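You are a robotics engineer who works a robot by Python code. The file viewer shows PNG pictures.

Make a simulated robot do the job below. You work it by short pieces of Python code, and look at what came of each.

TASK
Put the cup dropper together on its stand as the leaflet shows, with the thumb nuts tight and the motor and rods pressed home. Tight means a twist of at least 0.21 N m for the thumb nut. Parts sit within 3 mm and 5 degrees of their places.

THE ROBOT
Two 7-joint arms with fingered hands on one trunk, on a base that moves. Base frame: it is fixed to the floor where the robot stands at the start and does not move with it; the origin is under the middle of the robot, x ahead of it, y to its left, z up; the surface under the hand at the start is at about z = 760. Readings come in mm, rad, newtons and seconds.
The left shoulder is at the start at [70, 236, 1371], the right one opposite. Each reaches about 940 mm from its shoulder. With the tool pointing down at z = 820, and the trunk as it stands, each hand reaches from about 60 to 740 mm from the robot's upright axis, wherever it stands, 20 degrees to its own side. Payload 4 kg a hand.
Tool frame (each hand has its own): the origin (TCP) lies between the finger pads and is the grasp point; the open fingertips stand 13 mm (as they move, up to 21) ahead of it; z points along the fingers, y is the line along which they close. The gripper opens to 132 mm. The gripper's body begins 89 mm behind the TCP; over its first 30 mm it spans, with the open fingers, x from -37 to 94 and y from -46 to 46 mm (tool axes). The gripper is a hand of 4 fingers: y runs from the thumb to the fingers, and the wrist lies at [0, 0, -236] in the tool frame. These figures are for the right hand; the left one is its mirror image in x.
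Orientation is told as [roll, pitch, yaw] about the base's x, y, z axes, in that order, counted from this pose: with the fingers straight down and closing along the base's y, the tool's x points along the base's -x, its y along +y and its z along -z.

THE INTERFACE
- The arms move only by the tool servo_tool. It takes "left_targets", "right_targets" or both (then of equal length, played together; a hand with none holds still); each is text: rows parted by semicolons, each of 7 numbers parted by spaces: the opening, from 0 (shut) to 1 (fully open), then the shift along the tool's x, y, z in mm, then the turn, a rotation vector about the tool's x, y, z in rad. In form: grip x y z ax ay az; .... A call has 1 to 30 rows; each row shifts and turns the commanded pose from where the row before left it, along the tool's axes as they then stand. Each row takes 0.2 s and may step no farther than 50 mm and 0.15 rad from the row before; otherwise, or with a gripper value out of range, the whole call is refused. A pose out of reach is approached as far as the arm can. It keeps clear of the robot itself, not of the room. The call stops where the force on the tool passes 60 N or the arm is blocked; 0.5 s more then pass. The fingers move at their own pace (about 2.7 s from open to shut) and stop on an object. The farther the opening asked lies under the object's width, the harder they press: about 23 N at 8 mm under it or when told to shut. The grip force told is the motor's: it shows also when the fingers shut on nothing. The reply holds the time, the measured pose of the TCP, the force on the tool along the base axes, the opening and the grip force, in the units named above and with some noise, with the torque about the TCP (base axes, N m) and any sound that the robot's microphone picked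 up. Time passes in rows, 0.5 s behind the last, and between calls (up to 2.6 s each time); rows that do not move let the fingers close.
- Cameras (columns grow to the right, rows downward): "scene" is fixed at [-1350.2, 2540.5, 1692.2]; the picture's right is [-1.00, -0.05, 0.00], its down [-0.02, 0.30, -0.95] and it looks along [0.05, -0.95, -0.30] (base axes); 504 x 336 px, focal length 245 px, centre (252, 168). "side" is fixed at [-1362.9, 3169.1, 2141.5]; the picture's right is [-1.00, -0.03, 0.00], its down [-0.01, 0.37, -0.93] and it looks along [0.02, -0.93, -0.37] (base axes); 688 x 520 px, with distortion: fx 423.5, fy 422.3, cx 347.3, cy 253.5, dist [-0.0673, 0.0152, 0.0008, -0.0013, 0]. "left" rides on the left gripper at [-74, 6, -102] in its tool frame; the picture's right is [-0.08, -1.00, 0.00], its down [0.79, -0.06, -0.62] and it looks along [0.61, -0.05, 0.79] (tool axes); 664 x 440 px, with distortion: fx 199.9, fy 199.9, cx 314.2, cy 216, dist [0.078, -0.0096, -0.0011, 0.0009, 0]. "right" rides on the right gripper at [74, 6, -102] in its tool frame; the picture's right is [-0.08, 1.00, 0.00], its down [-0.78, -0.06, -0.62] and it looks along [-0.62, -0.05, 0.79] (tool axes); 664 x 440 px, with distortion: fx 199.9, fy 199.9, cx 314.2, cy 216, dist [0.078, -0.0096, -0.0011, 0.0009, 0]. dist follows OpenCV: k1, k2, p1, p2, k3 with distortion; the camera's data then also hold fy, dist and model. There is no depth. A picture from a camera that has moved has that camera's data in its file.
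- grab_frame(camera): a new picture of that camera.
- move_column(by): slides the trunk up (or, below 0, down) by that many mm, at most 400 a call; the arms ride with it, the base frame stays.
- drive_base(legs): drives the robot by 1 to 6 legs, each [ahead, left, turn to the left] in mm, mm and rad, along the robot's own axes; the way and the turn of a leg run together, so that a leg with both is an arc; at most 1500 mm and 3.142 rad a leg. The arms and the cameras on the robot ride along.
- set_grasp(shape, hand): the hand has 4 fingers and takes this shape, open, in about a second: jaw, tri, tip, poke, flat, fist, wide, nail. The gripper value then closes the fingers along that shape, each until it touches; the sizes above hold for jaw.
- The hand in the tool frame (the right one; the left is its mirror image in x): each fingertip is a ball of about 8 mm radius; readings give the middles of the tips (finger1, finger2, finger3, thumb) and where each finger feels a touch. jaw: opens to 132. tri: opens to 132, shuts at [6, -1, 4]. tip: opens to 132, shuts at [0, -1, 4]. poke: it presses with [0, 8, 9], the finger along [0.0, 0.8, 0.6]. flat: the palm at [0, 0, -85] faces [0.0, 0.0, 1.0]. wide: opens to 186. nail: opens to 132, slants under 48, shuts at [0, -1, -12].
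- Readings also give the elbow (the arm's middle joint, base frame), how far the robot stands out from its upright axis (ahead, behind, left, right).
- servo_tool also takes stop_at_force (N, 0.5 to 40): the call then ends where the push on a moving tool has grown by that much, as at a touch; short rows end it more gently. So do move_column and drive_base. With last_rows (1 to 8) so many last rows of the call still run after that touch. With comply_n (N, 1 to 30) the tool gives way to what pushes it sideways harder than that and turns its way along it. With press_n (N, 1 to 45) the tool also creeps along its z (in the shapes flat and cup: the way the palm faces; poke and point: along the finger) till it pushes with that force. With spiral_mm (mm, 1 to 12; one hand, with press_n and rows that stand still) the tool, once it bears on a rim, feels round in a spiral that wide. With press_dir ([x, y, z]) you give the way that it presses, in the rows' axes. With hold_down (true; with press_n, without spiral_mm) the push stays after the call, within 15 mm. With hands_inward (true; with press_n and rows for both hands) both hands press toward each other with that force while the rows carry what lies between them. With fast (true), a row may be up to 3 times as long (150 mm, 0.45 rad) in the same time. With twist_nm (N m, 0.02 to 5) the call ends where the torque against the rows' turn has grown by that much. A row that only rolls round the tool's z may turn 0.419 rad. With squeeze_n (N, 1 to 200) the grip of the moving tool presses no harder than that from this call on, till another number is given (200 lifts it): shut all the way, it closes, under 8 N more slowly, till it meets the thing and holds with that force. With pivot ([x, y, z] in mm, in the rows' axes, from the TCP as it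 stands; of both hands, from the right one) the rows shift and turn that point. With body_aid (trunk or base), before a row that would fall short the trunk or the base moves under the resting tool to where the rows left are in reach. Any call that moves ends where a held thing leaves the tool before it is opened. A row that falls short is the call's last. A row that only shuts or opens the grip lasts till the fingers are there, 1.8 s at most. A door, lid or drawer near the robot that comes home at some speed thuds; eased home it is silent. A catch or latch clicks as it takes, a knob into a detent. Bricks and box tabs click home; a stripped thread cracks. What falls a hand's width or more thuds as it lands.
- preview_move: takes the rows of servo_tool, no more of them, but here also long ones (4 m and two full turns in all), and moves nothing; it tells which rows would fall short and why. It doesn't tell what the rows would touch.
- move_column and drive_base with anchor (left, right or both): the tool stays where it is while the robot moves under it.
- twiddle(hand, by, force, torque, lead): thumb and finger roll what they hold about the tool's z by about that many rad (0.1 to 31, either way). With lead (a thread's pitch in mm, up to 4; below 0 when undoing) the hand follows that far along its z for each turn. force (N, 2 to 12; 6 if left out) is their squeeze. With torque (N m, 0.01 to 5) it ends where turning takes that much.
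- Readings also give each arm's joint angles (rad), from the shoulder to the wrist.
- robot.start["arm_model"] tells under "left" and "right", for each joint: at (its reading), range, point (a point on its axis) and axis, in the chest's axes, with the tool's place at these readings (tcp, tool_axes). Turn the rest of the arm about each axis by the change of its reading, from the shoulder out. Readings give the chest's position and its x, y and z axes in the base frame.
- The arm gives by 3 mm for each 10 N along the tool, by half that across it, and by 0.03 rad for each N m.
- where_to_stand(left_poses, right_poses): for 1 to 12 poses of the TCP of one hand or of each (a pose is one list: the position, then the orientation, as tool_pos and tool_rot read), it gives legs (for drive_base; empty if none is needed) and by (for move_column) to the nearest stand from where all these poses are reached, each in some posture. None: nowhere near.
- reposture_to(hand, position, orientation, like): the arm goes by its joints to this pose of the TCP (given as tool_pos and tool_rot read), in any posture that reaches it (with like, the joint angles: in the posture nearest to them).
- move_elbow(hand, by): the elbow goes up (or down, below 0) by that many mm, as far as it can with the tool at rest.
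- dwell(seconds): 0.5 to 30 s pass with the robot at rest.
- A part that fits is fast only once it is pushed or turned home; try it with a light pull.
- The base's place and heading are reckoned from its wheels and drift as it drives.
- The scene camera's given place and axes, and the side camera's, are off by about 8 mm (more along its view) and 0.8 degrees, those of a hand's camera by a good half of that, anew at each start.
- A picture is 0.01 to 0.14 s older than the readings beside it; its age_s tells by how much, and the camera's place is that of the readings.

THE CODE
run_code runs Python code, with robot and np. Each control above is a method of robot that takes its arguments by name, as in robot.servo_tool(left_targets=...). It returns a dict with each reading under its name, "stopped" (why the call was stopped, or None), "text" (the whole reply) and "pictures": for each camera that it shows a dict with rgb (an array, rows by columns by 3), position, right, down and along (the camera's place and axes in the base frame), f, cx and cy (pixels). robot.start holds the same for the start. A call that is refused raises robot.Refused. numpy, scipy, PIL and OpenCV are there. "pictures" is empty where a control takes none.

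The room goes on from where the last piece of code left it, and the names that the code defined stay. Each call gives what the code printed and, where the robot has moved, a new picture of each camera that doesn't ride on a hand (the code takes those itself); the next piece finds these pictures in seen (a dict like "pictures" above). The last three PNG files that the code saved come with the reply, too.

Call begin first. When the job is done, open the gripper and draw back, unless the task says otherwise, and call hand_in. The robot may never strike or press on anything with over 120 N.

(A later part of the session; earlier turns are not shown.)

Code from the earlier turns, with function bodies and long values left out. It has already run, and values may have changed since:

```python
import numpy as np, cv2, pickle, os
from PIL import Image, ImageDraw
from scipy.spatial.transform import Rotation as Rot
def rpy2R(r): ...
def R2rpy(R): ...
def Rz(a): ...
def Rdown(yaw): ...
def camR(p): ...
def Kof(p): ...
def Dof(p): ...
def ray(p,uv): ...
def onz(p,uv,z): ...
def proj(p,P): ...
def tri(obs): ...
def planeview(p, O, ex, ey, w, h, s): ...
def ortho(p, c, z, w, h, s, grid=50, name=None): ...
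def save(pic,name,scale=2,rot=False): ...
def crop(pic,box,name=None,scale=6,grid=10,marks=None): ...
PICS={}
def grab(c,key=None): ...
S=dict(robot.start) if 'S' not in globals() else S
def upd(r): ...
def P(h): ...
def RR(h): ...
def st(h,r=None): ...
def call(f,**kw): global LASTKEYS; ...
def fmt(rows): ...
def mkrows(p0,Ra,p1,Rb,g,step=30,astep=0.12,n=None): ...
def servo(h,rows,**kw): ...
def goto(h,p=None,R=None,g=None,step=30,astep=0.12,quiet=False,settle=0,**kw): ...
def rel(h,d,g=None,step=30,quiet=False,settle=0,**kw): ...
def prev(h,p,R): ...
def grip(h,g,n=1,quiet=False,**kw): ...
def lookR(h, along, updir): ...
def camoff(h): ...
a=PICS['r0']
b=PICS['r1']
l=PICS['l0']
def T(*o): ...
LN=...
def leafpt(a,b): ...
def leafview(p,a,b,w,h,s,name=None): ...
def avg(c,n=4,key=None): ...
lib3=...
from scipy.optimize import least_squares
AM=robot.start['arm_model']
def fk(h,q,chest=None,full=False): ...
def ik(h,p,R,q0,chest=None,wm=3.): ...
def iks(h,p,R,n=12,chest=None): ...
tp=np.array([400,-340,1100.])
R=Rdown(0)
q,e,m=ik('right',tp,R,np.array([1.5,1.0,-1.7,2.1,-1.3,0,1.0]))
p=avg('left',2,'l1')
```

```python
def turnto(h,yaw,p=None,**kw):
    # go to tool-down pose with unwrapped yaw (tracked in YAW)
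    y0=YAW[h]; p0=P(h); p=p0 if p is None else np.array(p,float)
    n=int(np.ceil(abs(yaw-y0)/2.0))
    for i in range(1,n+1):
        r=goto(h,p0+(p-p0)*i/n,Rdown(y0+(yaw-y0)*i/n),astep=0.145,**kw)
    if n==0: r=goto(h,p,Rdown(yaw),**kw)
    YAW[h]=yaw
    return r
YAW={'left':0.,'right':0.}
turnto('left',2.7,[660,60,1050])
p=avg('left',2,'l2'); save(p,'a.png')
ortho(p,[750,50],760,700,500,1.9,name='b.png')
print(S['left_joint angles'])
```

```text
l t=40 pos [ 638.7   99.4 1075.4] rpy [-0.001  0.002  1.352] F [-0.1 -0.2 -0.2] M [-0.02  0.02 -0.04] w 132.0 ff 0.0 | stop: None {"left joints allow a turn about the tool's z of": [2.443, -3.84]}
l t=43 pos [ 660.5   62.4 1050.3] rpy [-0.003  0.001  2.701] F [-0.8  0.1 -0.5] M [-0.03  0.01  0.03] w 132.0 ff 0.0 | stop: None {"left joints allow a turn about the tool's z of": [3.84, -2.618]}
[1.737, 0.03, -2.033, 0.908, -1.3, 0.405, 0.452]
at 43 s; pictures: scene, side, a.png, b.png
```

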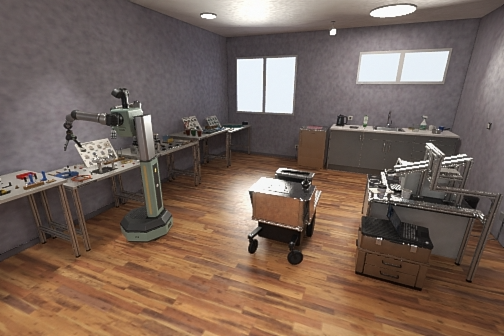

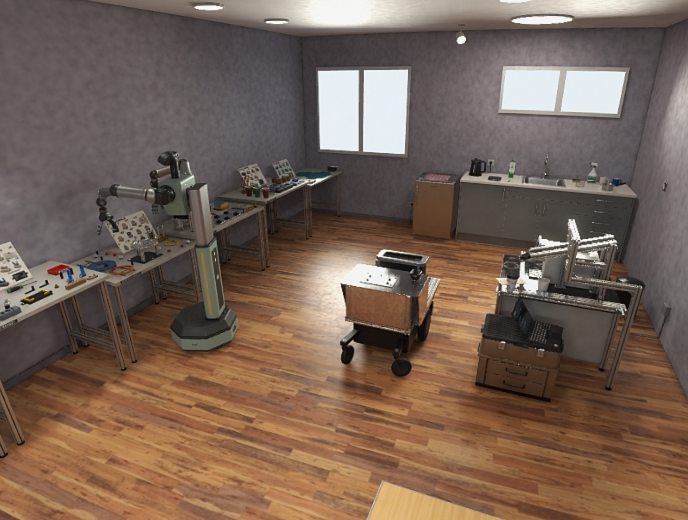

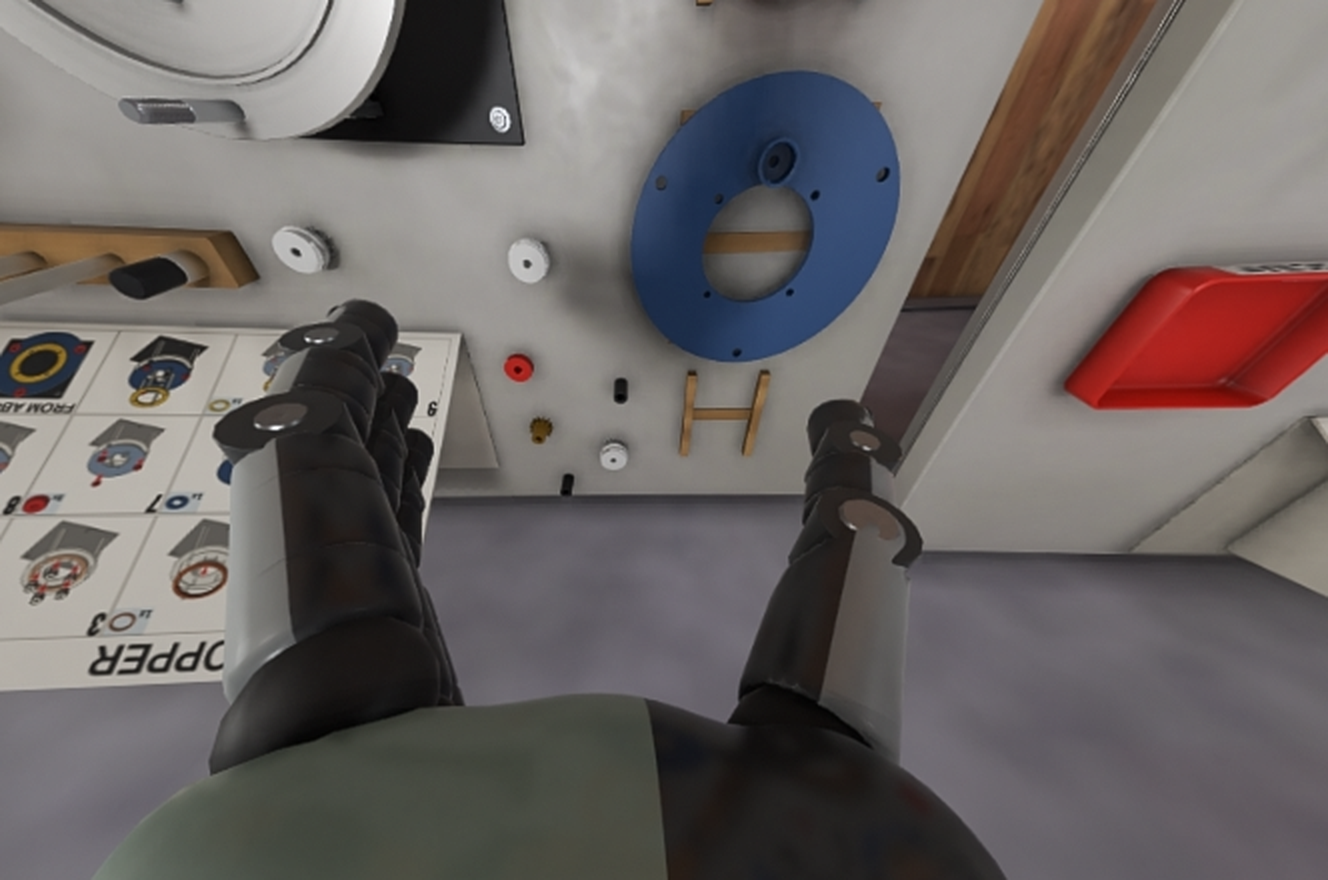

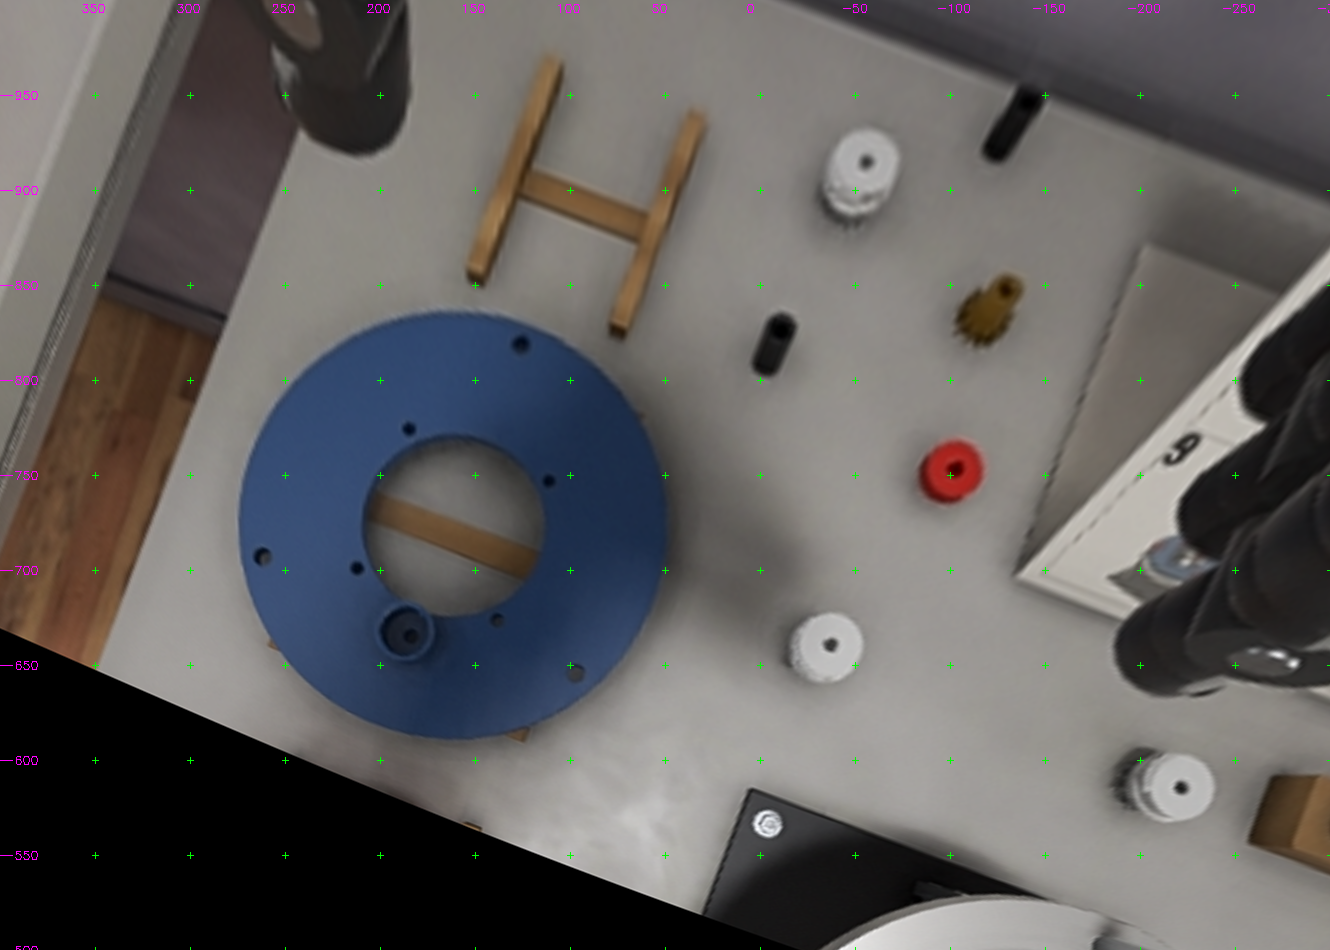

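```python
l1=PICS['l1']; l2=PICS['l2']
print('column'); T((l,594,396),(l1,620,443)); T((l,567,630),(l1,613,684)); T((l,707,635),(l1,739,689))
print('table edge',onz(l,[(245/2,200/2),(915/2,478/2)],760), onz(l2,[(600/2,495/2),(800/2,495/2)],760))
crop(seen['side'],(60,130,280,380),'a.png',scale=4,grid=0)
for ps in [[[920,-124,780,0,0,2.8]],[[920,-124,780,0,0,2.8],[430,-50,950,0,0,2.8],[500,243,790,0,0,2.8]]]:
    print(robot.where_to_stand(left_poses=ps)['text'])
print(robot.where_to_stand(left_poses=[[920,-124,780,0,0,2.8],[430,-50,950,0,0,2.8],[500,243,790,0,0,2.8]],right_poses=[[215,-385,780,0,0,0],[430,-50,950,0,0,0],[430,-50,1080,0,0,0],[490,-500,900,0,0,0]])['text'])
```

```text
column
[-43.892 117.761 308.631] [array([-0.1,  0.1]), array([ 0.1, -0.1])]
[-100.09   115.32   905.842] [array([ 0., -0.]), array([-0.,  0.])]
[-105.585 -111.184  902.016] [array([-0.2,  0.1]), array([ 0.2, -0.1])]
table edge [[ 445.832  429.539  760.   ]
 [ 137.424 -409.33   760.   ]] [[ 970.856  -98.091  760.   ]
 [1070.054  163.845  760.   ]]
legs: [[300.0, 0.0, 0.0], [0.0, 0.0, -0.524]]
by: -200.0
legs: [[225.0, 150.0, 0.0], [0.0, 0.0, -1.047]]
by: 0.0
legs: None
by: None
at 43 s; pictures: scene, side, a.png
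```

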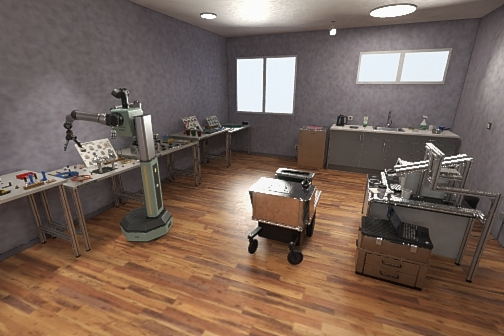

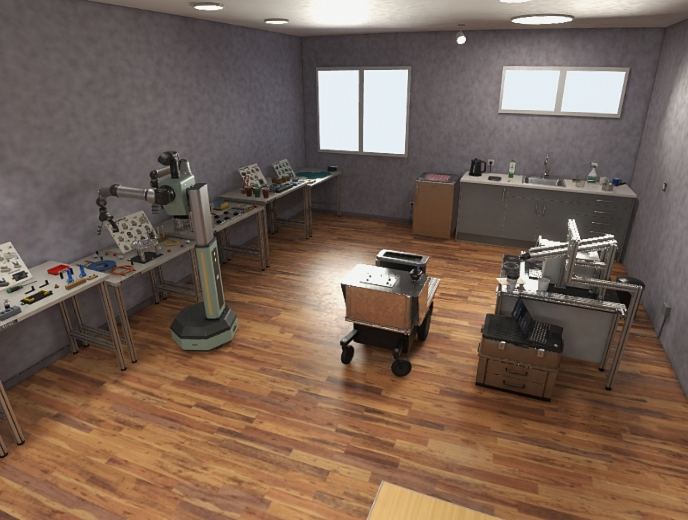

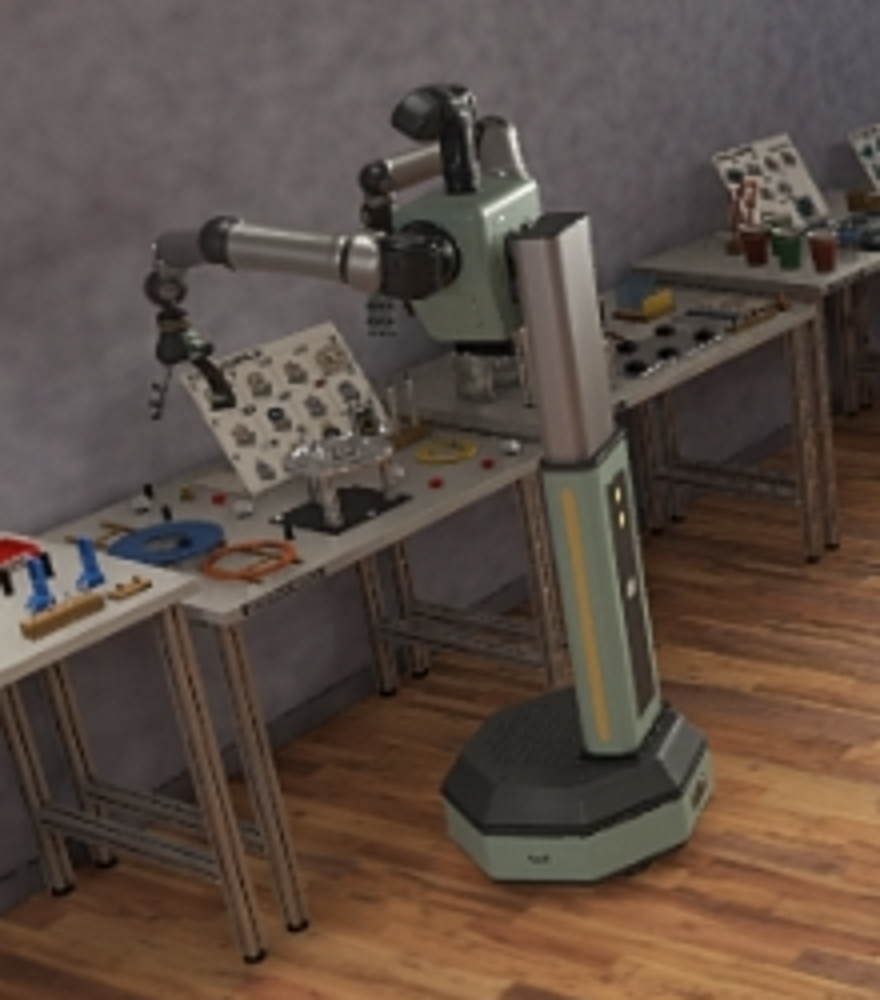

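```python
T((l,756,304),(b,917,124),(a,1067,282))
T((l,880,193),(l1,908,410),(l2,125,110))
def view(h,key,p,yaw,tx=0,ty=0,n=3):
    y0=YAW[h]
    if abs(yaw-y0)>2.2: turnto(h,(yaw+y0)/2,(P(h)+np.array(p))/2,quiet=True)
    R=Rdown(yaw)@Rot.from_rotvec([tx,ty,0]).as_matrix()
    r=goto(h,p,R,astep=0.145,quiet=True,settle=2); YAW[h]=yaw
    if any('out of reach' in k for k in r): print(key,'short')
    return avg(h,n,key)
V=[('cl0',[640,20,1000],2.7,0,0),('cl1',[600,60,1020],1.9,0,0),('cl2',[620,120,980],1.2,0,0),('cl3',[560,180,1000],0.6,0,0),('cl4',[560,150,1050],-0.4,0,0),
   ('cl5',[520,120,1060],1.2,0,-0.3),('cl6',[540,40,1080],2.0,0,-0.4),('cl7',[500,0,1080],2.8,0,0),('cl8',[580,60,1000],3.6,0,0),('cl9',[600,100,950],4.4,0,0),('cl10',[620,130,900],3.2,0,0)]
for v in V:
    view('left',*v); st('left')
def sheet(keys,name,cols=3,sc=0.66):
    ims=[cv2.resize(PICS[k]['rgb'].astype(np.uint8),None,fx=sc,fy=sc,interpolation=cv2.INTER_AREA) for k in keys]
    while len(ims)%cols: ims.append(ims[0]*0)
    Image.fromarray(np.vstack([np.hstack(ims[i:i+cols]) for i in range(0,len(ims),cols)])).save(name)
sheet([v[0] for v in V],'a.png')
```

```text
[438.09  -47.607 890.858] [array([0.2, 0.3]), array([1.3, 0.6]), array([-0.9, -0.8])]
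[527.844 -83.201 942.916] [array([ 3.2, -3.7]), array([4. , 1.1]), array([  3.5, -10.2])]
l t=44 pos [639.7  19.1 999.6] rpy [0.004 0.003 2.699] F [-0.1  0.3  0.2] M [ 0.02 -0.02  0.01] w 132.0 ff 0.0 | stop: None {"left joints allow a turn about the tool's z of": [3.84, -2.618], 'left_mean force': [0.26, 0.07, 0.11], 'right_mean force': [-0.05, -0.13, 0.27]}
l t=46 pos [ 599.7   60.1 1020.4] rpy [0.    0.    1.897] F [-0.1  0.1  0.1] M [-0.01  0.01 -0.02] w 132.0 ff 0.2 | stop: None {"left joints allow a turn about the tool's z of": [3.142, -3.142], 'left_mean force': [-0.18, 0.54, -0.23], 'right_mean force': [-0.14, -0.38, -0.08]}
l t=48 pos [620.3 119.3 978.7] rpy [ 0.002 -0.001  1.206] F [-0.2 -0.4 -0.5] M [-0.02  0.01 -0.01] w 132.0 ff 0.1 | stop: None {"left joints allow a turn about the tool's z of": [2.269, -4.014], 'left_mean force': [0.38, 0.23, 0.17], 'right_mean force': [-0.14, 0.0, 0.02]}
l t=50 pos [ 561.1  179.6 1001. ] rpy [-0.003 -0.002  0.596] F [0.  0.  0.1] M [-0.01 -0.01 -0.01] w 132.0 ff 0.0 | stop: None {"left joints allow a turn about the tool's z of": [1.745, -4.538], 'left_mean force': [-0.42, -0.08, -0.21], 'right_mean force': [-0.06, 0.29, 0.14]}
l t=52 pos [ 560.1  149.4 1049.1] rpy [-0.004  0.002 -0.405] F [ 0.2 -0.5 -0.1] M [ 0.01  0.   -0.01] w 132.0 ff 0.1 | stop: None {"left joints allow a turn about the tool's z of": [0.873, -5.411], 'left_mean force': [-0.66, 0.01, 0.4], 'right_mean force': [-0.26, -0.13, -0.09]}
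l t=55 pos [ 519.9  120.6 1061.7] rpy [ 0.003 -0.302  1.203] F [ 0.2  0.  -0.4] M [ 0.02 -0.02  0.03] w 132.0 ff 0.0 | stop: None {"left joints allow a turn about the tool's z of": [2.618, -3.491], 'left_mean force': [-0.32, 0.28, 0.15], 'right_mean force': [-0.31, -0.22, 0.09]}
l t=56 pos [ 540.7   41.6 1078.8] rpy [-0.003 -0.395  2.   ] F [ 0.  -0.4  0.3] M [-0.01  0.02  0.01] w 132.1 ff 0.0 | stop: None {"left joints allow a turn about the tool's z of": [3.142, -2.967], 'left_mean force': [0.03, 0.04, 0.53], 'right_mean force': [0.0, -0.21, -0.04]}
l t=58 pos [ 499.7   -1.9 1080.2] rpy [ 0.003 -0.003  2.803] F [ 0.2 -0.8  0.4] M [-0.01  0.    0.  ] w 132.1 ff 0.0 | stop: None {"left joints allow a turn about the tool's z of": [4.538, -1.92], 'left_mean force': [-0.04, 0.1, -0.01], 'right_mean force': [-0.09, -0.12, -0.25]}
l t=60 pos [ 579.1   60.9 1000.4] rpy [-0.008  0.002 -2.687] F [-0.3 -0.2  0.1] M [ 0.01 -0.02 -0.02] w 132.1 ff 0.0 | stop: None {"left joints allow a turn about the tool's z of": [4.887, -1.396], 'left_mean force': [0.15, 0.27, -0.71], 'right_mean force': [-0.04, 0.39, 0.15]}
l t=62 pos [600.5 100.3 949.5] rpy [-0.001 -0.001 -1.881] F [ 1.  -0.2  0.9] M [-0.04 -0.01  0.  ] w 132.1 ff 0.0 | stop: None {"left joints allow a turn about the tool's z of": [5.585, -0.873], 'left_mean force': [0.13, -0.39, 0.0], 'right_mean force': [-0.33, -0.19, -0.02]}
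l t=64 pos [619.9 128.2 900.2] rpy [ 0.     0.001 -3.086] F [ 1.1 -0.1  0.4] M [-0.01 -0.01 -0.02] w 132.1 ff 0.1 | stop: None {"left joints allow a turn about the tool's z of": [4.189, -2.269], 'left_mean force': [-0.01, -0.16, -0.55], 'right_mean force': [-0.09, -0.51, -0.3]}
at 64 s; pictures: scene, side, a.png
```

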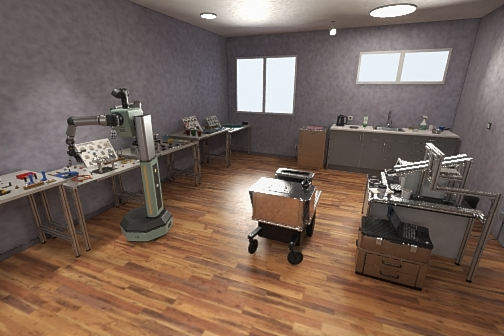

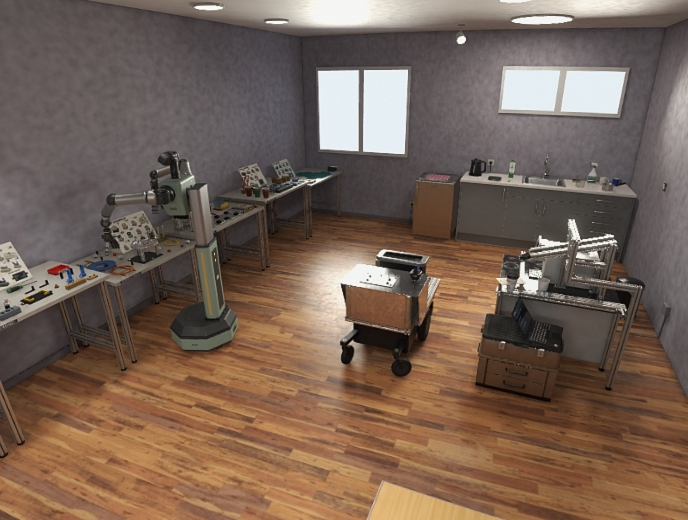

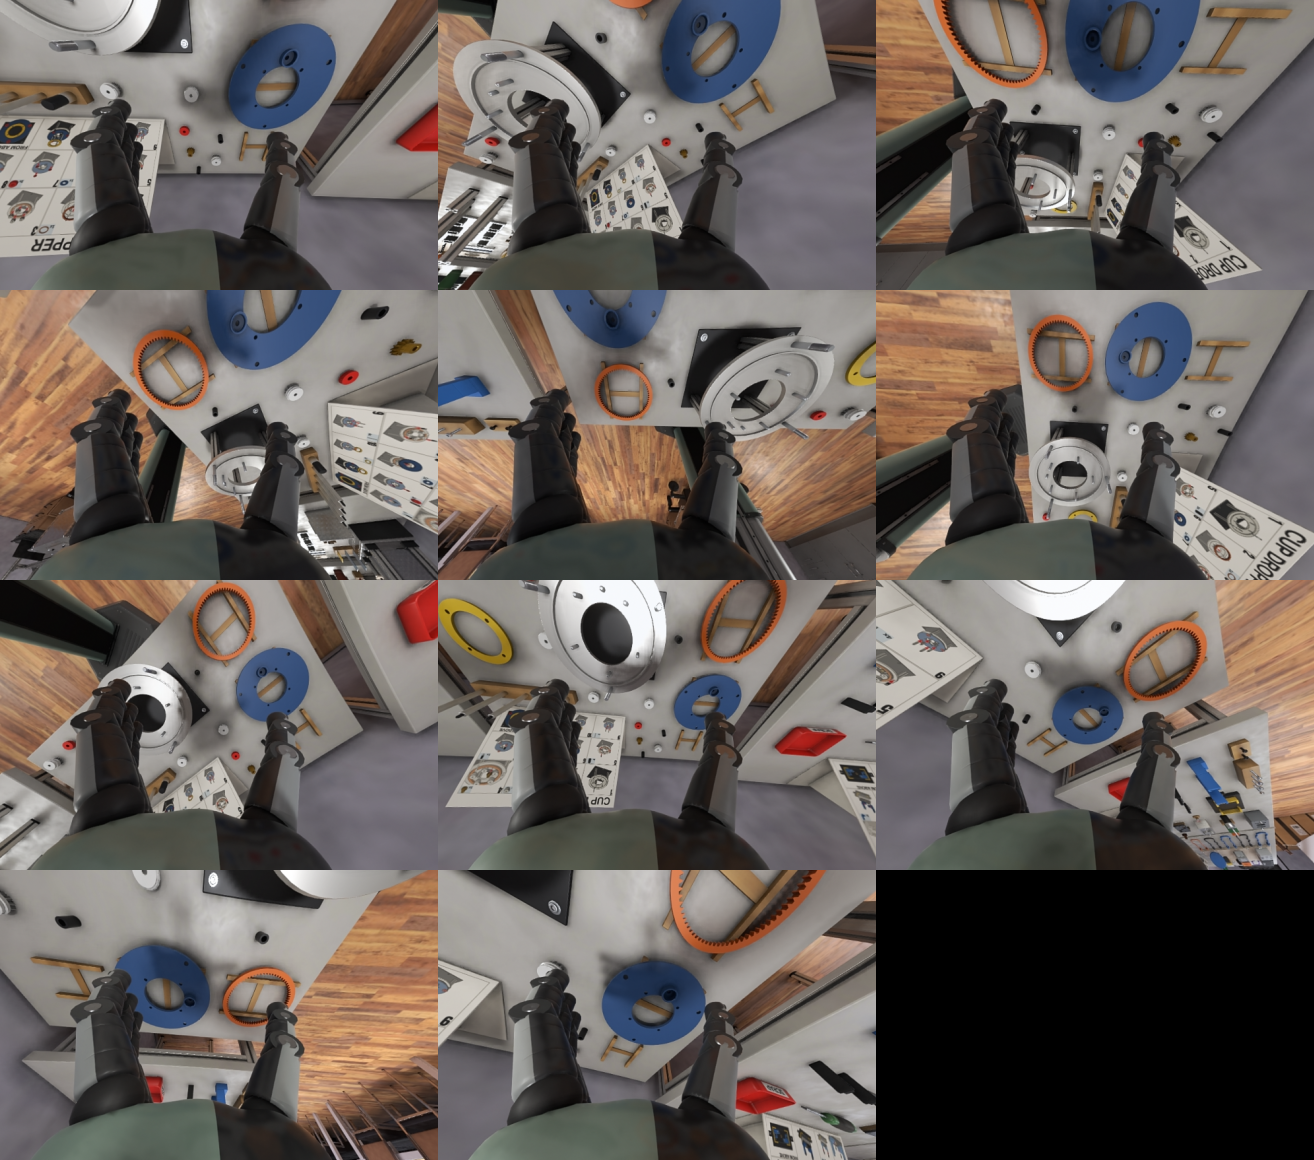

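```python
goto('left',[560,200,1050],quiet=True); turnto('left',1.6,[450,330,1080])
VR=[('cr0',[380,-330,1020],0,0,0),('cr1',[360,-330,980],0.7,0,0),('cr2',[380,-320,1000],1.4,0,0),('cr3',[400,-250,1060],0.6,0,0.35),('cr4',[380,-260,1020],-0.6,0,0),
    ('cr5',[380,-280,1000],-1.4,0,0),('cr6',[400,-280,1020],-2.3,0,0),('cr7',[400,-280,1050],-3.1,0,0),('cr8',[420,-150,1080],-2.0,0,0.3),('cr9',[470,-80,1060],-1.0,0,0),('cr10',[470,-60,1060],0.3,0,0),('cr11',[300,-300,930],-0.3,0,0)]
for v in VR:
    if v[0]=='cr11': goto('right',[320,-300,1060],quiet=True)
    view('right',*v); print(v[0],P('right'),S['right_joint angles'])
sheet([v[0] for v in VR],'a.png')
```

```text
l t=70 pos [ 448.4  329.8 1081.2] rpy [0.003 0.009 1.606] F [0.4 0.7 0.1] M [-0.03 -0.02  0.  ] w 132.1 ff 0.1 | stop: None {"left joints allow a turn about the tool's z of": [2.443, -3.491]}
cr0 [ 379.4 -332.5 1019.6] [2.072, 1.166, -2.313, 2.278, -1.239, -0.028, 1.03]
cr1 [ 359.5 -328.9  978.8] [1.848, 1.206, -2.215, 2.286, -1.211, -0.178, 0.314]
cr2 [ 380.  -319.8  999.7] [1.906, 1.148, -2.201, 2.257, -1.234, -0.094, -0.346]
cr3 [ 401.5 -249.8 1060.2] [2.035, 0.583, -2.234, 2.025, -1.333, 0.412, 0.681]
cr4 [ 380.7 -261.  1020.7] [1.965, 0.951, -2.203, 2.327, -1.197, -0.038, 1.89]
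cr5 [ 380.9 -279.9  999.8] [1.901, 1.021, -2.203, 2.297, -1.19, -0.103, 2.602]
cr6 short
cr6 [ 388.9 -278.1 1009.8] [1.524, 1.091, -1.688, 2.255, -1.456, -0.117, 3.012]
cr7 short
cr7 [ 389.4 -280.8 1008.5] [1.525, 1.091, -1.688, 2.253, -1.457, -0.113, 3.019]
cr8 short
cr8 [ 393.1 -273.7 1012. ] [1.522, 1.094, -1.655, 2.257, -1.461, -0.093, 3.021]
cr9 [ 469.7  -82.  1060.8] [1.874, 0.405, -1.936, 1.939, -1.243, 0.169, 2.517]
cr10 [ 468.3  -59.5 1060.8] [1.97, 0.298, -2.058, 1.915, -1.107, 0.244, 1.272]
cr11 [ 301.4 -301.   929.1] [1.583, 1.203, -2.126, 2.393, -1.178, -0.393, 1.412]
at 94 s; pictures: scene, side, a.png
```

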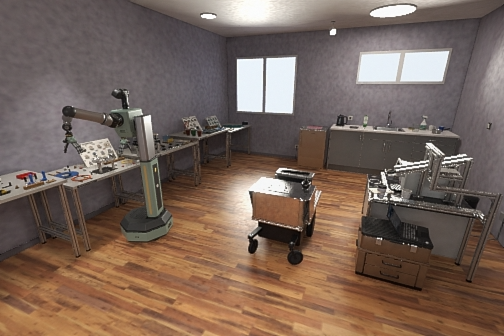

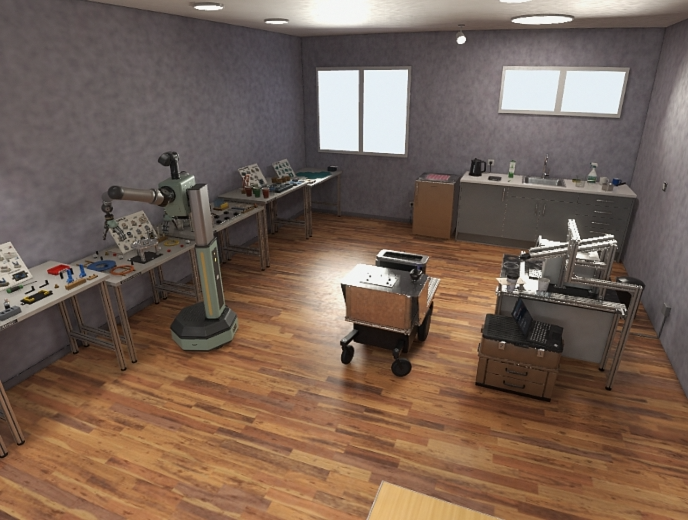

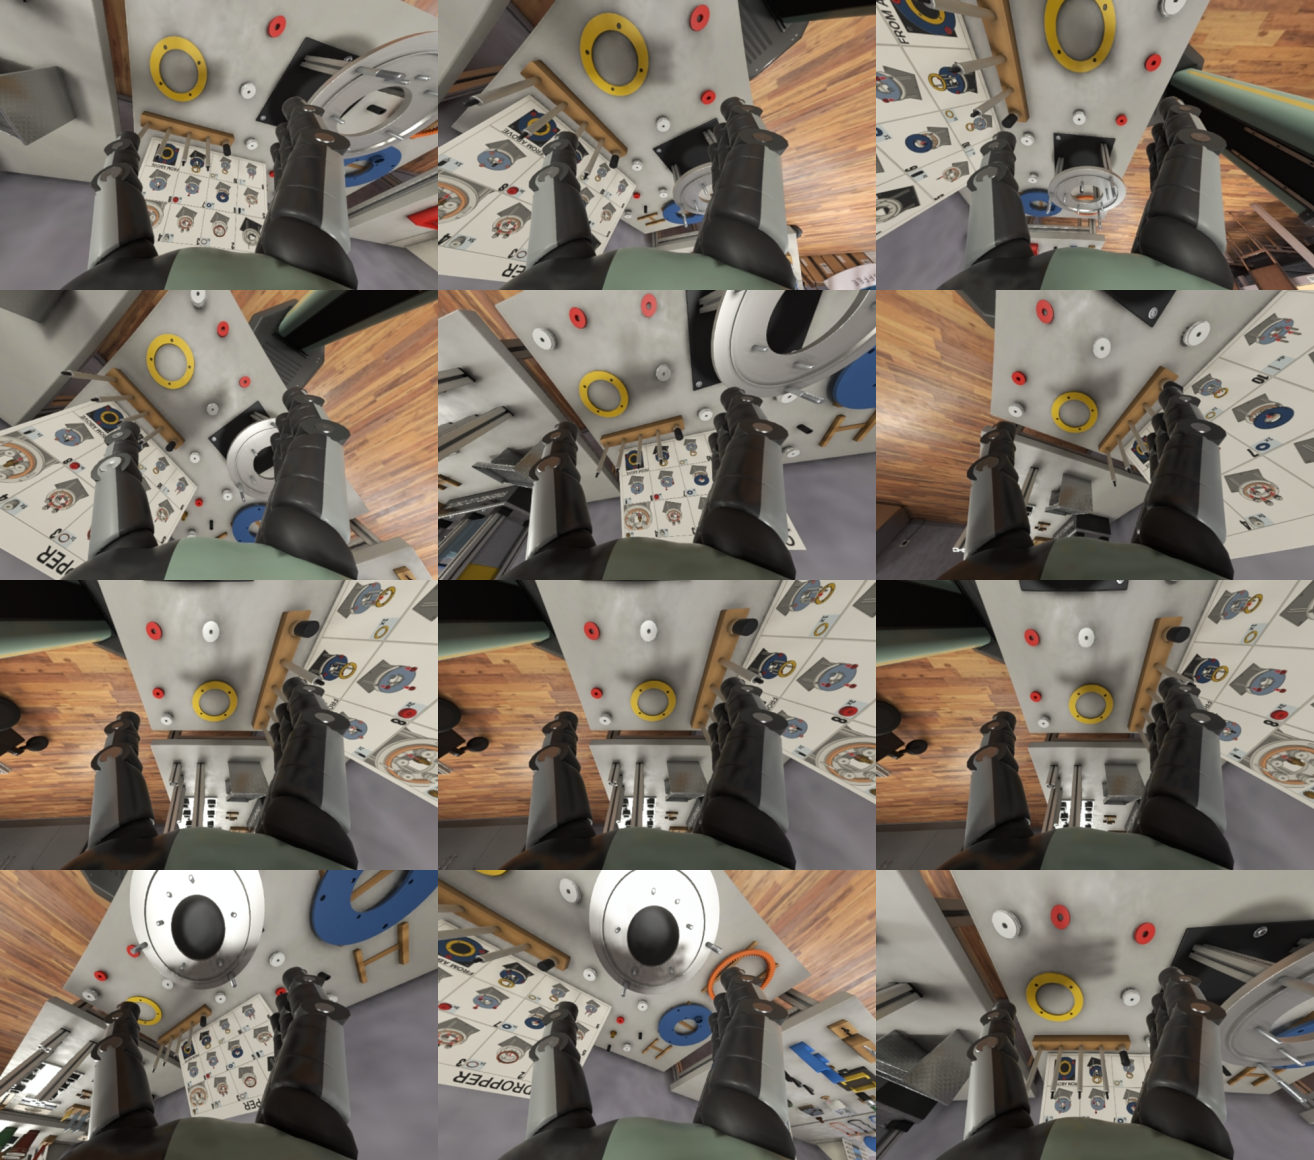

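```python
from scipy import ndimage as ndi
def hmask(h):
    m=np.zeros((880,1328),np.uint8)
    if h=='left':
        polys=[[(85,880),(130,820),(205,770),(222,690),(220,465),(208,420),(270,385),(275,330),(335,295),(385,300),(402,335),(420,380),(438,440),(432,560),(465,700),(730,700),(790,560),(800,420),(835,393),(875,405),(905,440),(928,545),(908,760),(1012,880)]]
        m=cv2.fillPoly(m,[np.array([(85,880),(130,820),(205,770),(222,690),(220,465),(208,420),(270,385),(275,330),(335,295),(385,300),(402,335),(420,380),(438,440),(432,560),(465,700),(600,690),(730,705),(785,560),(800,420),(835,393),(875,405),(905,440),(928,545),(908,760),(1012,880)])],1)
    else:
        m=cv2.fillPoly(m,[np.array([(175,880),(262,810),(280,585),(270,545),(312,490),(312,435),(365,395),(420,400),(430,490),(437,570),(470,680),(480,765),(590,745),(770,760),(815,600),(812,440),(835,375),(850,320),(890,288),(935,310),(985,335),(1065,430),(1065,760),(1090,880)])],1)
    return cv2.resize(m,(664,440),interpolation=cv2.INTER_NEAREST)>0
HM={h:hmask(h) for h in ['left','right']}
def patch(p,X,w,s): return planeview(p,X,[0,-1,0],[-1,0,0],w,w,s)
def visible(p,X,r=8):
    uv=proj(p,np.array(X)+np.array([[0,0,0],[r,0,0],[-r,0,0],[0,r,0],[0,-r,0]]))
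    if (uv[:,0]<2).any() or (uv[:,0]>661).any() or (uv[:,1]<2).any() or (uv[:,1]>437).any(): return False
    return not HM[p['hand']][uv[:,1].round().astype(int),uv[:,0].round().astype(int)].any()
def findhole(p,X,r,search=7,ch=None,ro=None):
    s=4; ro=ro or r+3.5; w=2*(search+ro+2); w=np.ceil(w)
    im=patch(p,X,w,s).astype(np.float32)
    g=im.mean(2) if ch is None else ch(im)
    k=int(ro*s); yy,xx=np.mgrid[-k:k+1,-k:k+1]; rr=np.hypot(xx,yy)/s
    tm=cv2.GaussianBlur((rr>r).astype(np.float32),(0,0),s*0.9); msk=(rr<=ro).astype(np.float32)
    res=cv2.matchTemplate(g,tm,cv2.TM_CCOEFF_NORMED,mask=msk); res=np.nan_to_num(res,posinf=0,neginf=0)
    iy,ix=np.unravel_index(res.argmax(),res.shape)
    if not(0<iy<res.shape[0]-1 and 0<ix<res.shape[1]-1): return None,0,im
    dx=.5*(res[iy,ix-1]-res[iy,ix+1])/(res[iy,ix-1]-2*res[iy,ix]+res[iy,ix+1]); dy=.5*(res[iy-1,ix]-res[iy+1,ix])/(res[iy-1,ix]-2*res[iy,ix]+res[iy+1,ix])
    u=(ix+dx+k+.5)/s-w/2; v=(iy+dy+k+.5)/s-w/2
    cv2.circle(im,(int(ix+k),int(iy+k)),int(r*s),(0,255,0),1)
    return np.array(X)+np.array([-v,-u,0]),res[iy,ix],im
for k in ['l0','l1','l2']: PICS[k]['hand']='left'
for k in ['r0','r1']: PICS[k]['hand']='right'
red=lambda im: im[...,0]
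blue=lambda im: im[...,2]-0.7*im[...,0]
F={'c1':([583,-201,782],3,None),'c2':([415,-231,782],3,None),'c3':([215,-380,782],3,None),'c4':([655,-32,782],3,None),'c5':([893,-48,782],3,None),
 'n1':([303,-190,768],4,red),'n2':([233,-310,768],4,red),'n3':([750,-98,768],4,red),
 'y1':([317,-415,762],3.2,red),'y2':([348,-348,762],3.2,red),'y3':([417,-378,762],3.2,red),'y4':([386,-446,762],3.2,red)}
for i,uv in enumerate([(661,183),(883,174),(737,352),(719,199),(815,195),(707,294),(790,292)]):
    F['b%d'%i]=(list(onz(l2,(uv[0]/2-.25,uv[1]/2-.25),785)),4.2 if i<3 else 3,blue)
KEYS=[v[0] for v in V]+[v[0] for v in VR]+['l0','l1','l2','r0','r1']
def detect(F,KEYS,fix=lambda p:p,search=7,thr=0.75):
    OBS=[]; tiles=[]
    for f,(X,r,ch) in F.items():
        row=[]
        for k in KEYS:
            p=fix(PICS[k]); t=np.zeros((46,46,3),np.uint8)
            if visible(p,X):
                d=np.array(X)-p['position']; 
                if abs(d[2])/np.linalg.norm(d)>0.5:
                    Y,q,im=findhole(p,X,r,search,ch)
                    t=cv2.resize(im.astype(np.uint8),(46,46),interpolation=cv2.INTER_AREA)
                    if q>thr: OBS.append((f,k,proj(p,Y)[0]))
                    else: t[:4]=[255,0,255]
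            row.append(t)
        tiles.append(np.hstack(row))
    Image.fromarray(np.vstack(tiles)).save('a.png')
    return OBS
OBS=detect(F,KEYS); print(len(OBS))
```

```text
224
at 94 s; pictures: a.png
```

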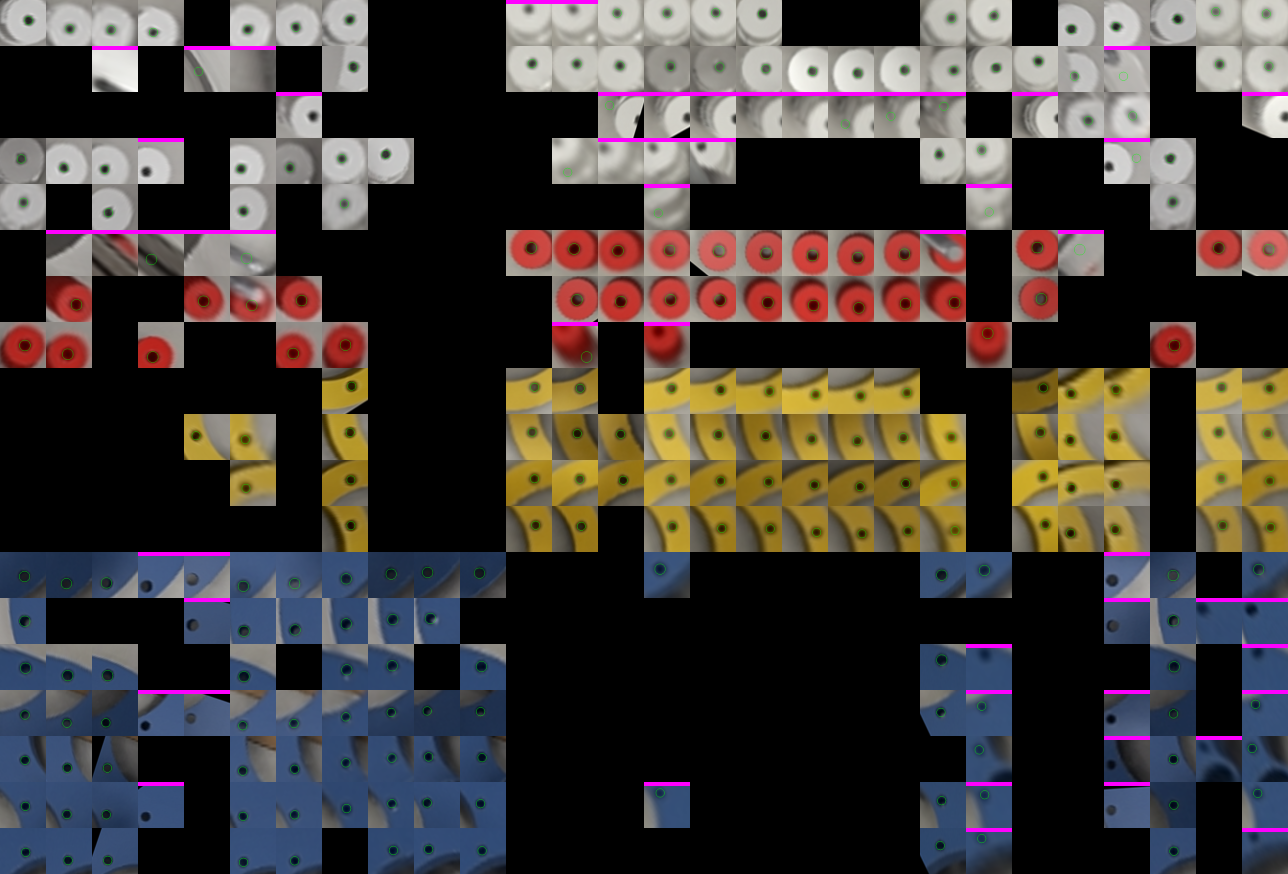

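```python
CAL={'left':np.zeros(9),'right':np.zeros(9)}
def fixp(p,c=None,dv=None):
    if p.get('fixed'): return p
    c=CAL[p['hand']] if c is None else c
    q=dict(p); R=camR(p); R=Rot.from_matrix(R).as_matrix()
    pos=p['position']+R@c[:3]; R=R@Rot.from_rotvec(c[3:6]).as_matrix()
    if dv is not None: pos=pos+dv[:3]; R=Rot.from_rotvec(dv[3:]).as_matrix()@R
    q.update(position=pos,right=R[:,0],down=R[:,1],along=R[:,2],f=p['f']+c[6],fy=p['fy']+c[6],cx=p['cx']+c[7],cy=p['cy']+c[8],fixed=True)
    return q
def BA(F,OBS,sp=0.5,sr=0.002,sint=0.5):
    fs=list(F); ks=sorted(set(o[1] for o in OBS)); byk={k:[o for o in OBS if o[1]==k] for k in ks}
    x0=np.r_[CAL['left'],CAL['right'],np.array([F[f][0] for f in fs],float).ravel(),np.zeros(6*len(ks))]
    nf=len(fs)
    def res(x,rep=False):
        c={'left':x[:9],'right':x[9:18]}; X=x[18:18+3*nf].reshape(-1,3); D=x[18+3*nf:].reshape(-1,6); out=[]
        for i,k in enumerate(ks):
            p=fixp(PICS[k],c[PICS[k]['hand']],D[i])
            e=proj(p,X[[fs.index(o[0]) for o in byk[k]]])-np.array([o[2] for o in byk[k]])
            if rep: print(k,len(e),'rms %.2f'%np.sqrt((e**2).mean()),D[i,:3],D[i,3:]*1000)
            out.append(e.ravel()/0.2)
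        pr=np.array([5,5,5,.01,.01,.01,sint,sint,sint])
        return np.r_[np.concatenate(out),(D/np.array([sp]*3+[sr]*3)).ravel(),x[:9]/pr,x[9:18]/pr,(X.ravel()-x0[18:18+3*nf])/30]
    s=least_squares(res,x0,loss='soft_l1',x_scale='jac',max_nfev=25)
    res(s.x,True)
    cov=np.linalg.inv(s.jac.T@s.jac); sd=np.sqrt(np.diag(cov))
    CAL['left']=s.x[:9]; CAL['right']=s.x[9:18]
    for i,f in enumerate(fs): F[f]=(list(s.x[18+3*i:21+3*i]),)+F[f][1:]
    print(CAL, sd[:18])
    return {k:s.x[18+3*nf:].reshape(-1,6)[i] for i,k in enumerate(ks)}
F['c3']=([215,-392,782],3,None)
OBS=[o for o in OBS if o[0]!='c3']
DV=BA(F,OBS)
OBS=detect(F,KEYS,fixp,search=5,thr=0.8); print(len(OBS))
DV=BA(F,OBS)
for f in F: print(f,np.array(F[f][0]),sum(o[0]==f for o in OBS))
```

```text
cl0 11 rms 0.07 [ 0.215  0.01  -0.54 ] [-0.587 -0.121  1.211]
cl1 10 rms 0.05 [ 0.391 -0.039  0.407] [-1.637 -1.237  1.191]
cl10 6 rms 0.04 [-0.992  0.039 -0.112] [0.354 2.591 0.294]
cl2 9 rms 0.08 [-0.276 -0.158  0.233] [-0.777  0.048  1.202]
cl3 2 rms 0.06 [ 0.173 -0.081 -0.037] [-0.152 -0.903  1.656]
cl4 2 rms 0.11 [0.007 0.104 0.043] [ 0.077 -0.402 -1.71 ]
cl5 13 rms 0.10 [ 0.187 -0.251 -0.414] [-0.524  1.47  -0.624]
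cl6 10 rms 0.09 [-0.138 -0.148  0.486] [-3.103  1.089 -1.199]
cl7 15 rms 0.08 [-0.286 -0.644 -0.503] [-0.639 -0.018  0.248]
cl8 8 rms 0.06 [ 0.126  0.455 -0.082] [ 2.078 -0.183  1.278]
cl9 6 rms 0.05 [ 0.118 -0.533  0.081] [-1.11  -0.825 -0.704]
cr0 6 rms 0.08 [-0.227  0.039  0.324] [0.392 0.954 0.524]
cr1 8 rms 1.16 [-0.196  0.044 -0.2  ] [ 3.014 -1.473  0.469]
cr10 6 rms 0.05 [-0.09   0.431 -0.378] [1.686 2.27  1.453]
cr11 7 rms 0.10 [ 0.47 -0.61 -1.23] [-1.001  0.088 -0.945]
cr2 6 rms 0.06 [-0.169  0.267 -0.201] [1.082 1.497 0.389]
cr3 9 rms 0.08 [ 0.085  0.203 -0.603] [ 0.021  0.181 -1.214]
cr4 8 rms 0.12 [ 0.092 -0.068  0.009] [-0.667 -0.218 -0.211]
cr5 8 rms 0.08 [-0.144 -0.12  -0.389] [-0.057  1.412 -1.739]
cr6 7 rms 0.07 [-0.072  0.245  0.319] [1.109 0.603 0.522]
cr7 7 rms 0.04 [0.393 0.074 0.096] [ 0.14  -1.835  0.304]
cr8 7 rms 0.08 [-0.281  0.353  0.551] [ 0.615  2.505 -0.19 ]
cr9 12 rms 0.04 [-0.176  0.359  1.483] [ 2.69   0.62  -0.643]
l0 6 rms 0.04 [0.156 0.01  0.111] [-1.162 -0.766  0.047]
l1 5 rms 0.03 [ 0.013 -0.045  0.068] [-0.636  0.147 -0.834]
l2 11 rms 0.06 [0.051 0.143 0.148] [-0.408  0.427 -0.309]
r0 7 rms 0.08 [ 0.025 -0.256  0.328] [-1.086 -0.494 -0.039]
r1 10 rms 0.09 [ 0.098 -0.009  0.011] [-0.973 -0.527  0.844]
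{'left': array([ 3.95 , -0.786, -6.265, -0.001,  0.001, -0.001, -0.256, -0.319, -0.623]), 'right': array([ 1.818, -1.413,  0.846,  0.004, -0.001, -0.009, -0.098, -0.186, -0.274])} [0.487 1.024 1.605 0.002 0.001 0.001 0.443 0.199 0.341 0.482 1.039 1.487 0.002 0.001 0.001 0.356 0.172 0.29 ]
255
cl0 11 rms 0.07 [ 0.232 -0.023 -0.706] [-0.57  -0.313  1.013]
cl1 10 rms 0.06 [ 0.171 -0.088  0.362] [-1.584 -1.803  1.301]
cl10 6 rms 0.05 [-0.802  0.048 -0.179] [0.372 3.421 0.515]
cl2 8 rms 0.09 [-0.208 -0.157  0.256] [-0.591  0.237  1.214]
cl3 6 rms 0.08 [ 0.444 -0.925 -0.587] [-0.053 -1.159  0.473]
cl4 6 rms 0.07 [0.013 0.445 0.16 ] [ 0.603  0.169 -0.875]
cl5 12 rms 0.06 [ 0.105 -0.16  -0.365] [ 0.252  1.007 -0.788]
cl6 11 rms 0.09 [-0.181 -0.161  0.552] [-2.176  1.36  -1.051]
cl7 14 rms 0.07 [-0.251 -0.588 -0.499] [-0.519  0.09   0.12 ]
cl8 8 rms 0.06 [ 0.139  0.501 -0.151] [ 1.979 -0.001  1.391]
cl9 6 rms 0.06 [ 0.098 -0.488  0.04 ] [-1.323 -0.558 -0.808]
cr0 7 rms 0.08 [-0.206  0.027  0.222] [0.198 0.876 0.902]
cr1 9 rms 0.07 [ 0.23   0.565 -0.366] [ 0.931 -0.031  1.262]
cr10 6 rms 0.08 [-0.256  0.394 -0.269] [2.064 1.675 0.881]
cr11 8 rms 0.09 [ 0.398 -0.636 -1.284] [-1.225  0.097 -0.583]
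cr2 7 rms 0.07 [-0.287  0.115 -0.136] [1.052 1.025 0.311]
cr3 12 rms 0.08 [-0.034  0.002 -0.268] [-0.078  0.257 -1.414]
cr4 10 rms 0.10 [-0.015 -0.144  0.128] [-0.522 -0.6   -0.029]
cr5 9 rms 0.08 [-0.161 -0.131 -0.44 ] [-0.133  1.115 -1.736]
cr6 8 rms 0.07 [-0.051  0.218  0.302] [1.014 0.421 0.66 ]
cr7 8 rms 0.05 [0.437 0.059 0.093] [-0.005 -1.964  0.283]
cr8 8 rms 0.07 [-0.264  0.337  0.559] [ 0.532  2.331 -0.131]
cr9 13 rms 0.04 [-0.165  0.519  1.366] [ 1.958  0.576 -0.958]
l0 7 rms 0.04 [ 0.133 -0.024  0.098] [-1.237 -0.854  0.133]
l1 13 rms 0.05 [0.07  0.077 0.789] [-0.097 -0.374 -0.875]
l2 11 rms 0.06 [0.024 0.15  0.146] [-0.231  0.281 -0.516]
r0 8 rms 0.07 [-0.04  -0.597  0.332] [-0.639 -1.188 -0.163]
r1 13 rms 0.08 [ 0.274  0.131 -0.1  ] [-1.593 -0.66   0.427]
{'left': array([ 4.129, -0.158, -7.858, -0.002,  0.001, -0.001, -0.011, -0.172, -0.406]), 'right': array([ 1.616, -0.241,  0.315,  0.006, -0.001, -0.009, -0.167, -0.247, -0.357])} [0.396 0.935 1.448 0.002 0.001 0.001 0.379 0.174 0.291 0.43  0.961 1.405 0.002 0.001 0.001 0.358 0.153 0.278]
c1 [ 583.888 -200.778  786.497] 20
c2 [ 414.032 -233.705  786.356] 16
c3 [ 213.041 -394.546  786.161] 12
c4 [655.127 -25.327 786.562] 16
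c5 [897.267 -42.859 786.448] 6
n1 [ 303.181 -194.172  774.596] 12
n2 [ 232.556 -313.631  774.233] 13
n3 [748.406 -93.363 774.645] 9
y1 [ 317.874 -418.14   765.618] 14
y2 [ 348.746 -349.628  765.309] 18
y3 [ 417.213 -380.409  765.494] 17
y4 [ 386.418 -449.024  765.432] 15
b0 [641.218 102.231 782.608] 17
b1 [699.808 259.908 783.484] 11
b2 [807.356 130.18  783.036] 10
b3 [667.897 142.129 782.729] 13
b4 [693.969 212.434 783.182] 12
b5 [738.34  115.808 782.915] 14
b6 [764.484 186.305 783.02 ] 10
at 94 s; pictures: a.png
```

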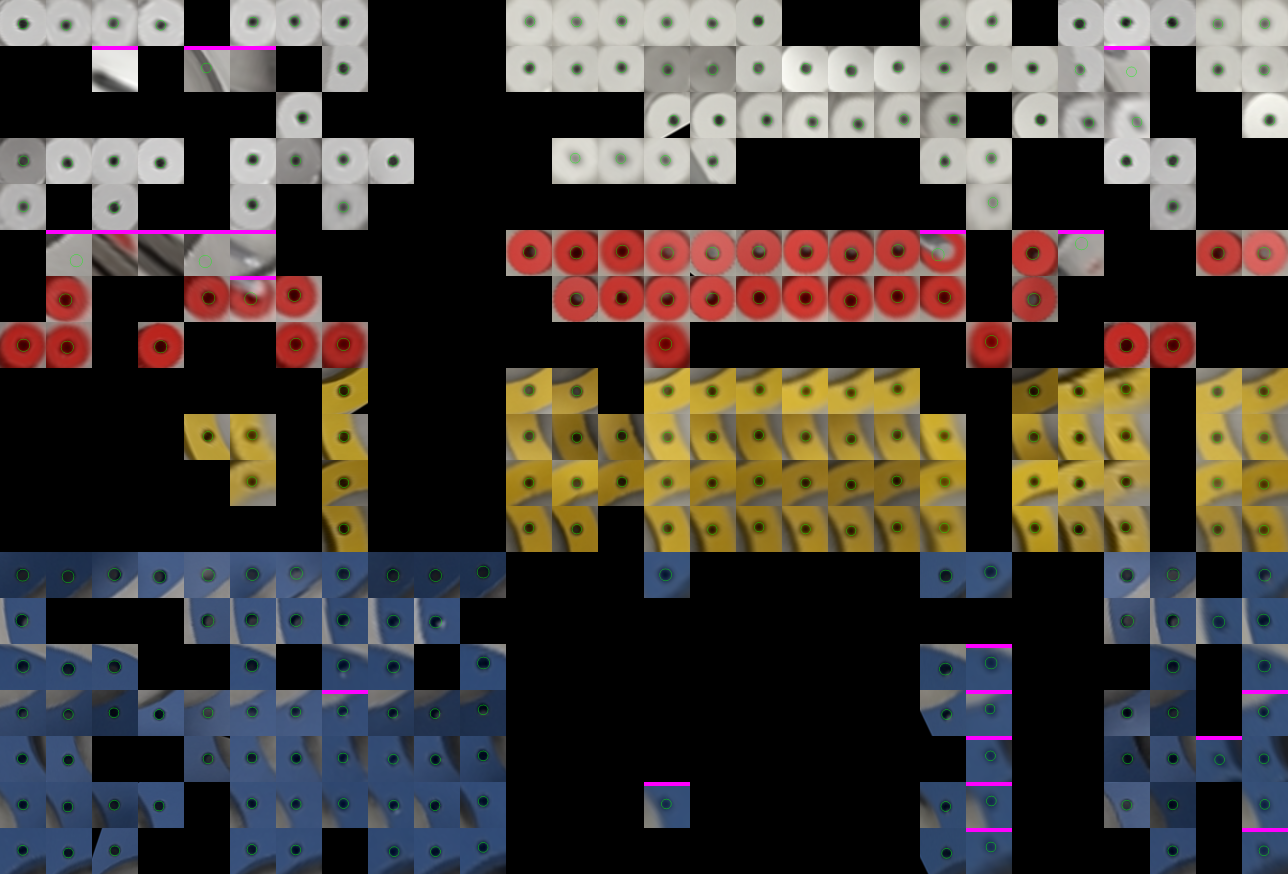

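```python
FP={k:fixp(PICS[k],None,DV[k]) for k in DV}
ims=[ortho(FP[k],[438,-48],894,260,260,2.5,grid=0) for k in ['cl7','cr10','cr9','l0']]
Image.fromarray(np.vstack([np.hstack(ims[:2]),np.hstack(ims[2:])])).save('a.png')
ims=[crop(PICS[k],bx,scale=5,grid=20) for k,bx in [('cl2',(170,200,330,330))]]
Image.fromarray(ims[0]).save('b.png')
crop(PICS['cr2'],(240,220,400,350),'c.png',scale=7,grid=20)
ps=[];rs=[]
for i in range(8):
    call('dwell',seconds=0.5); ps.append(np.r_[P('left'),P('right')]); rs.append(np.r_[S['left_tool_rot'],S['right_tool_rot']])
print(np.array(ps)); print(np.array(rs))
```

```text
[[ 448.8  330.5 1079.3  301.6 -301.   929.3]
 [ 448.7  330.5 1079.3  301.6 -301.   929.4]
 [ 448.7  330.5 1079.3  301.6 -301.   929.4]
 [ 448.7  330.6 1079.3  301.6 -301.   929.4]
 [ 448.7  330.5 1079.3  301.6 -301.   929.4]
 [ 448.7  330.5 1079.3  301.6 -301.   929.4]
 [ 448.7  330.5 1079.3  301.6 -301.   929.4]
 [ 448.7  330.5 1079.3  301.6 -301.   929.4]]
[[ 0.003  0.009  1.606 -0.003 -0.002 -0.299]
 [ 0.003  0.009  1.606 -0.003 -0.002 -0.299]
 [ 0.003  0.009  1.606 -0.003 -0.002 -0.299]
 [ 0.003  0.009  1.606 -0.003 -0.002 -0.299]
 [ 0.003  0.009  1.606 -0.003 -0.002 -0.299]
 [ 0.003  0.009  1.606 -0.003 -0.002 -0.299]
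 [ 0.003  0.009  1.606 -0.003 -0.002 -0.299]
 [ 0.003  0.009  1.606 -0.003 -0.002 -0.299]]
at 98 s; pictures: scene, side, a.png, b.png, c.png
```

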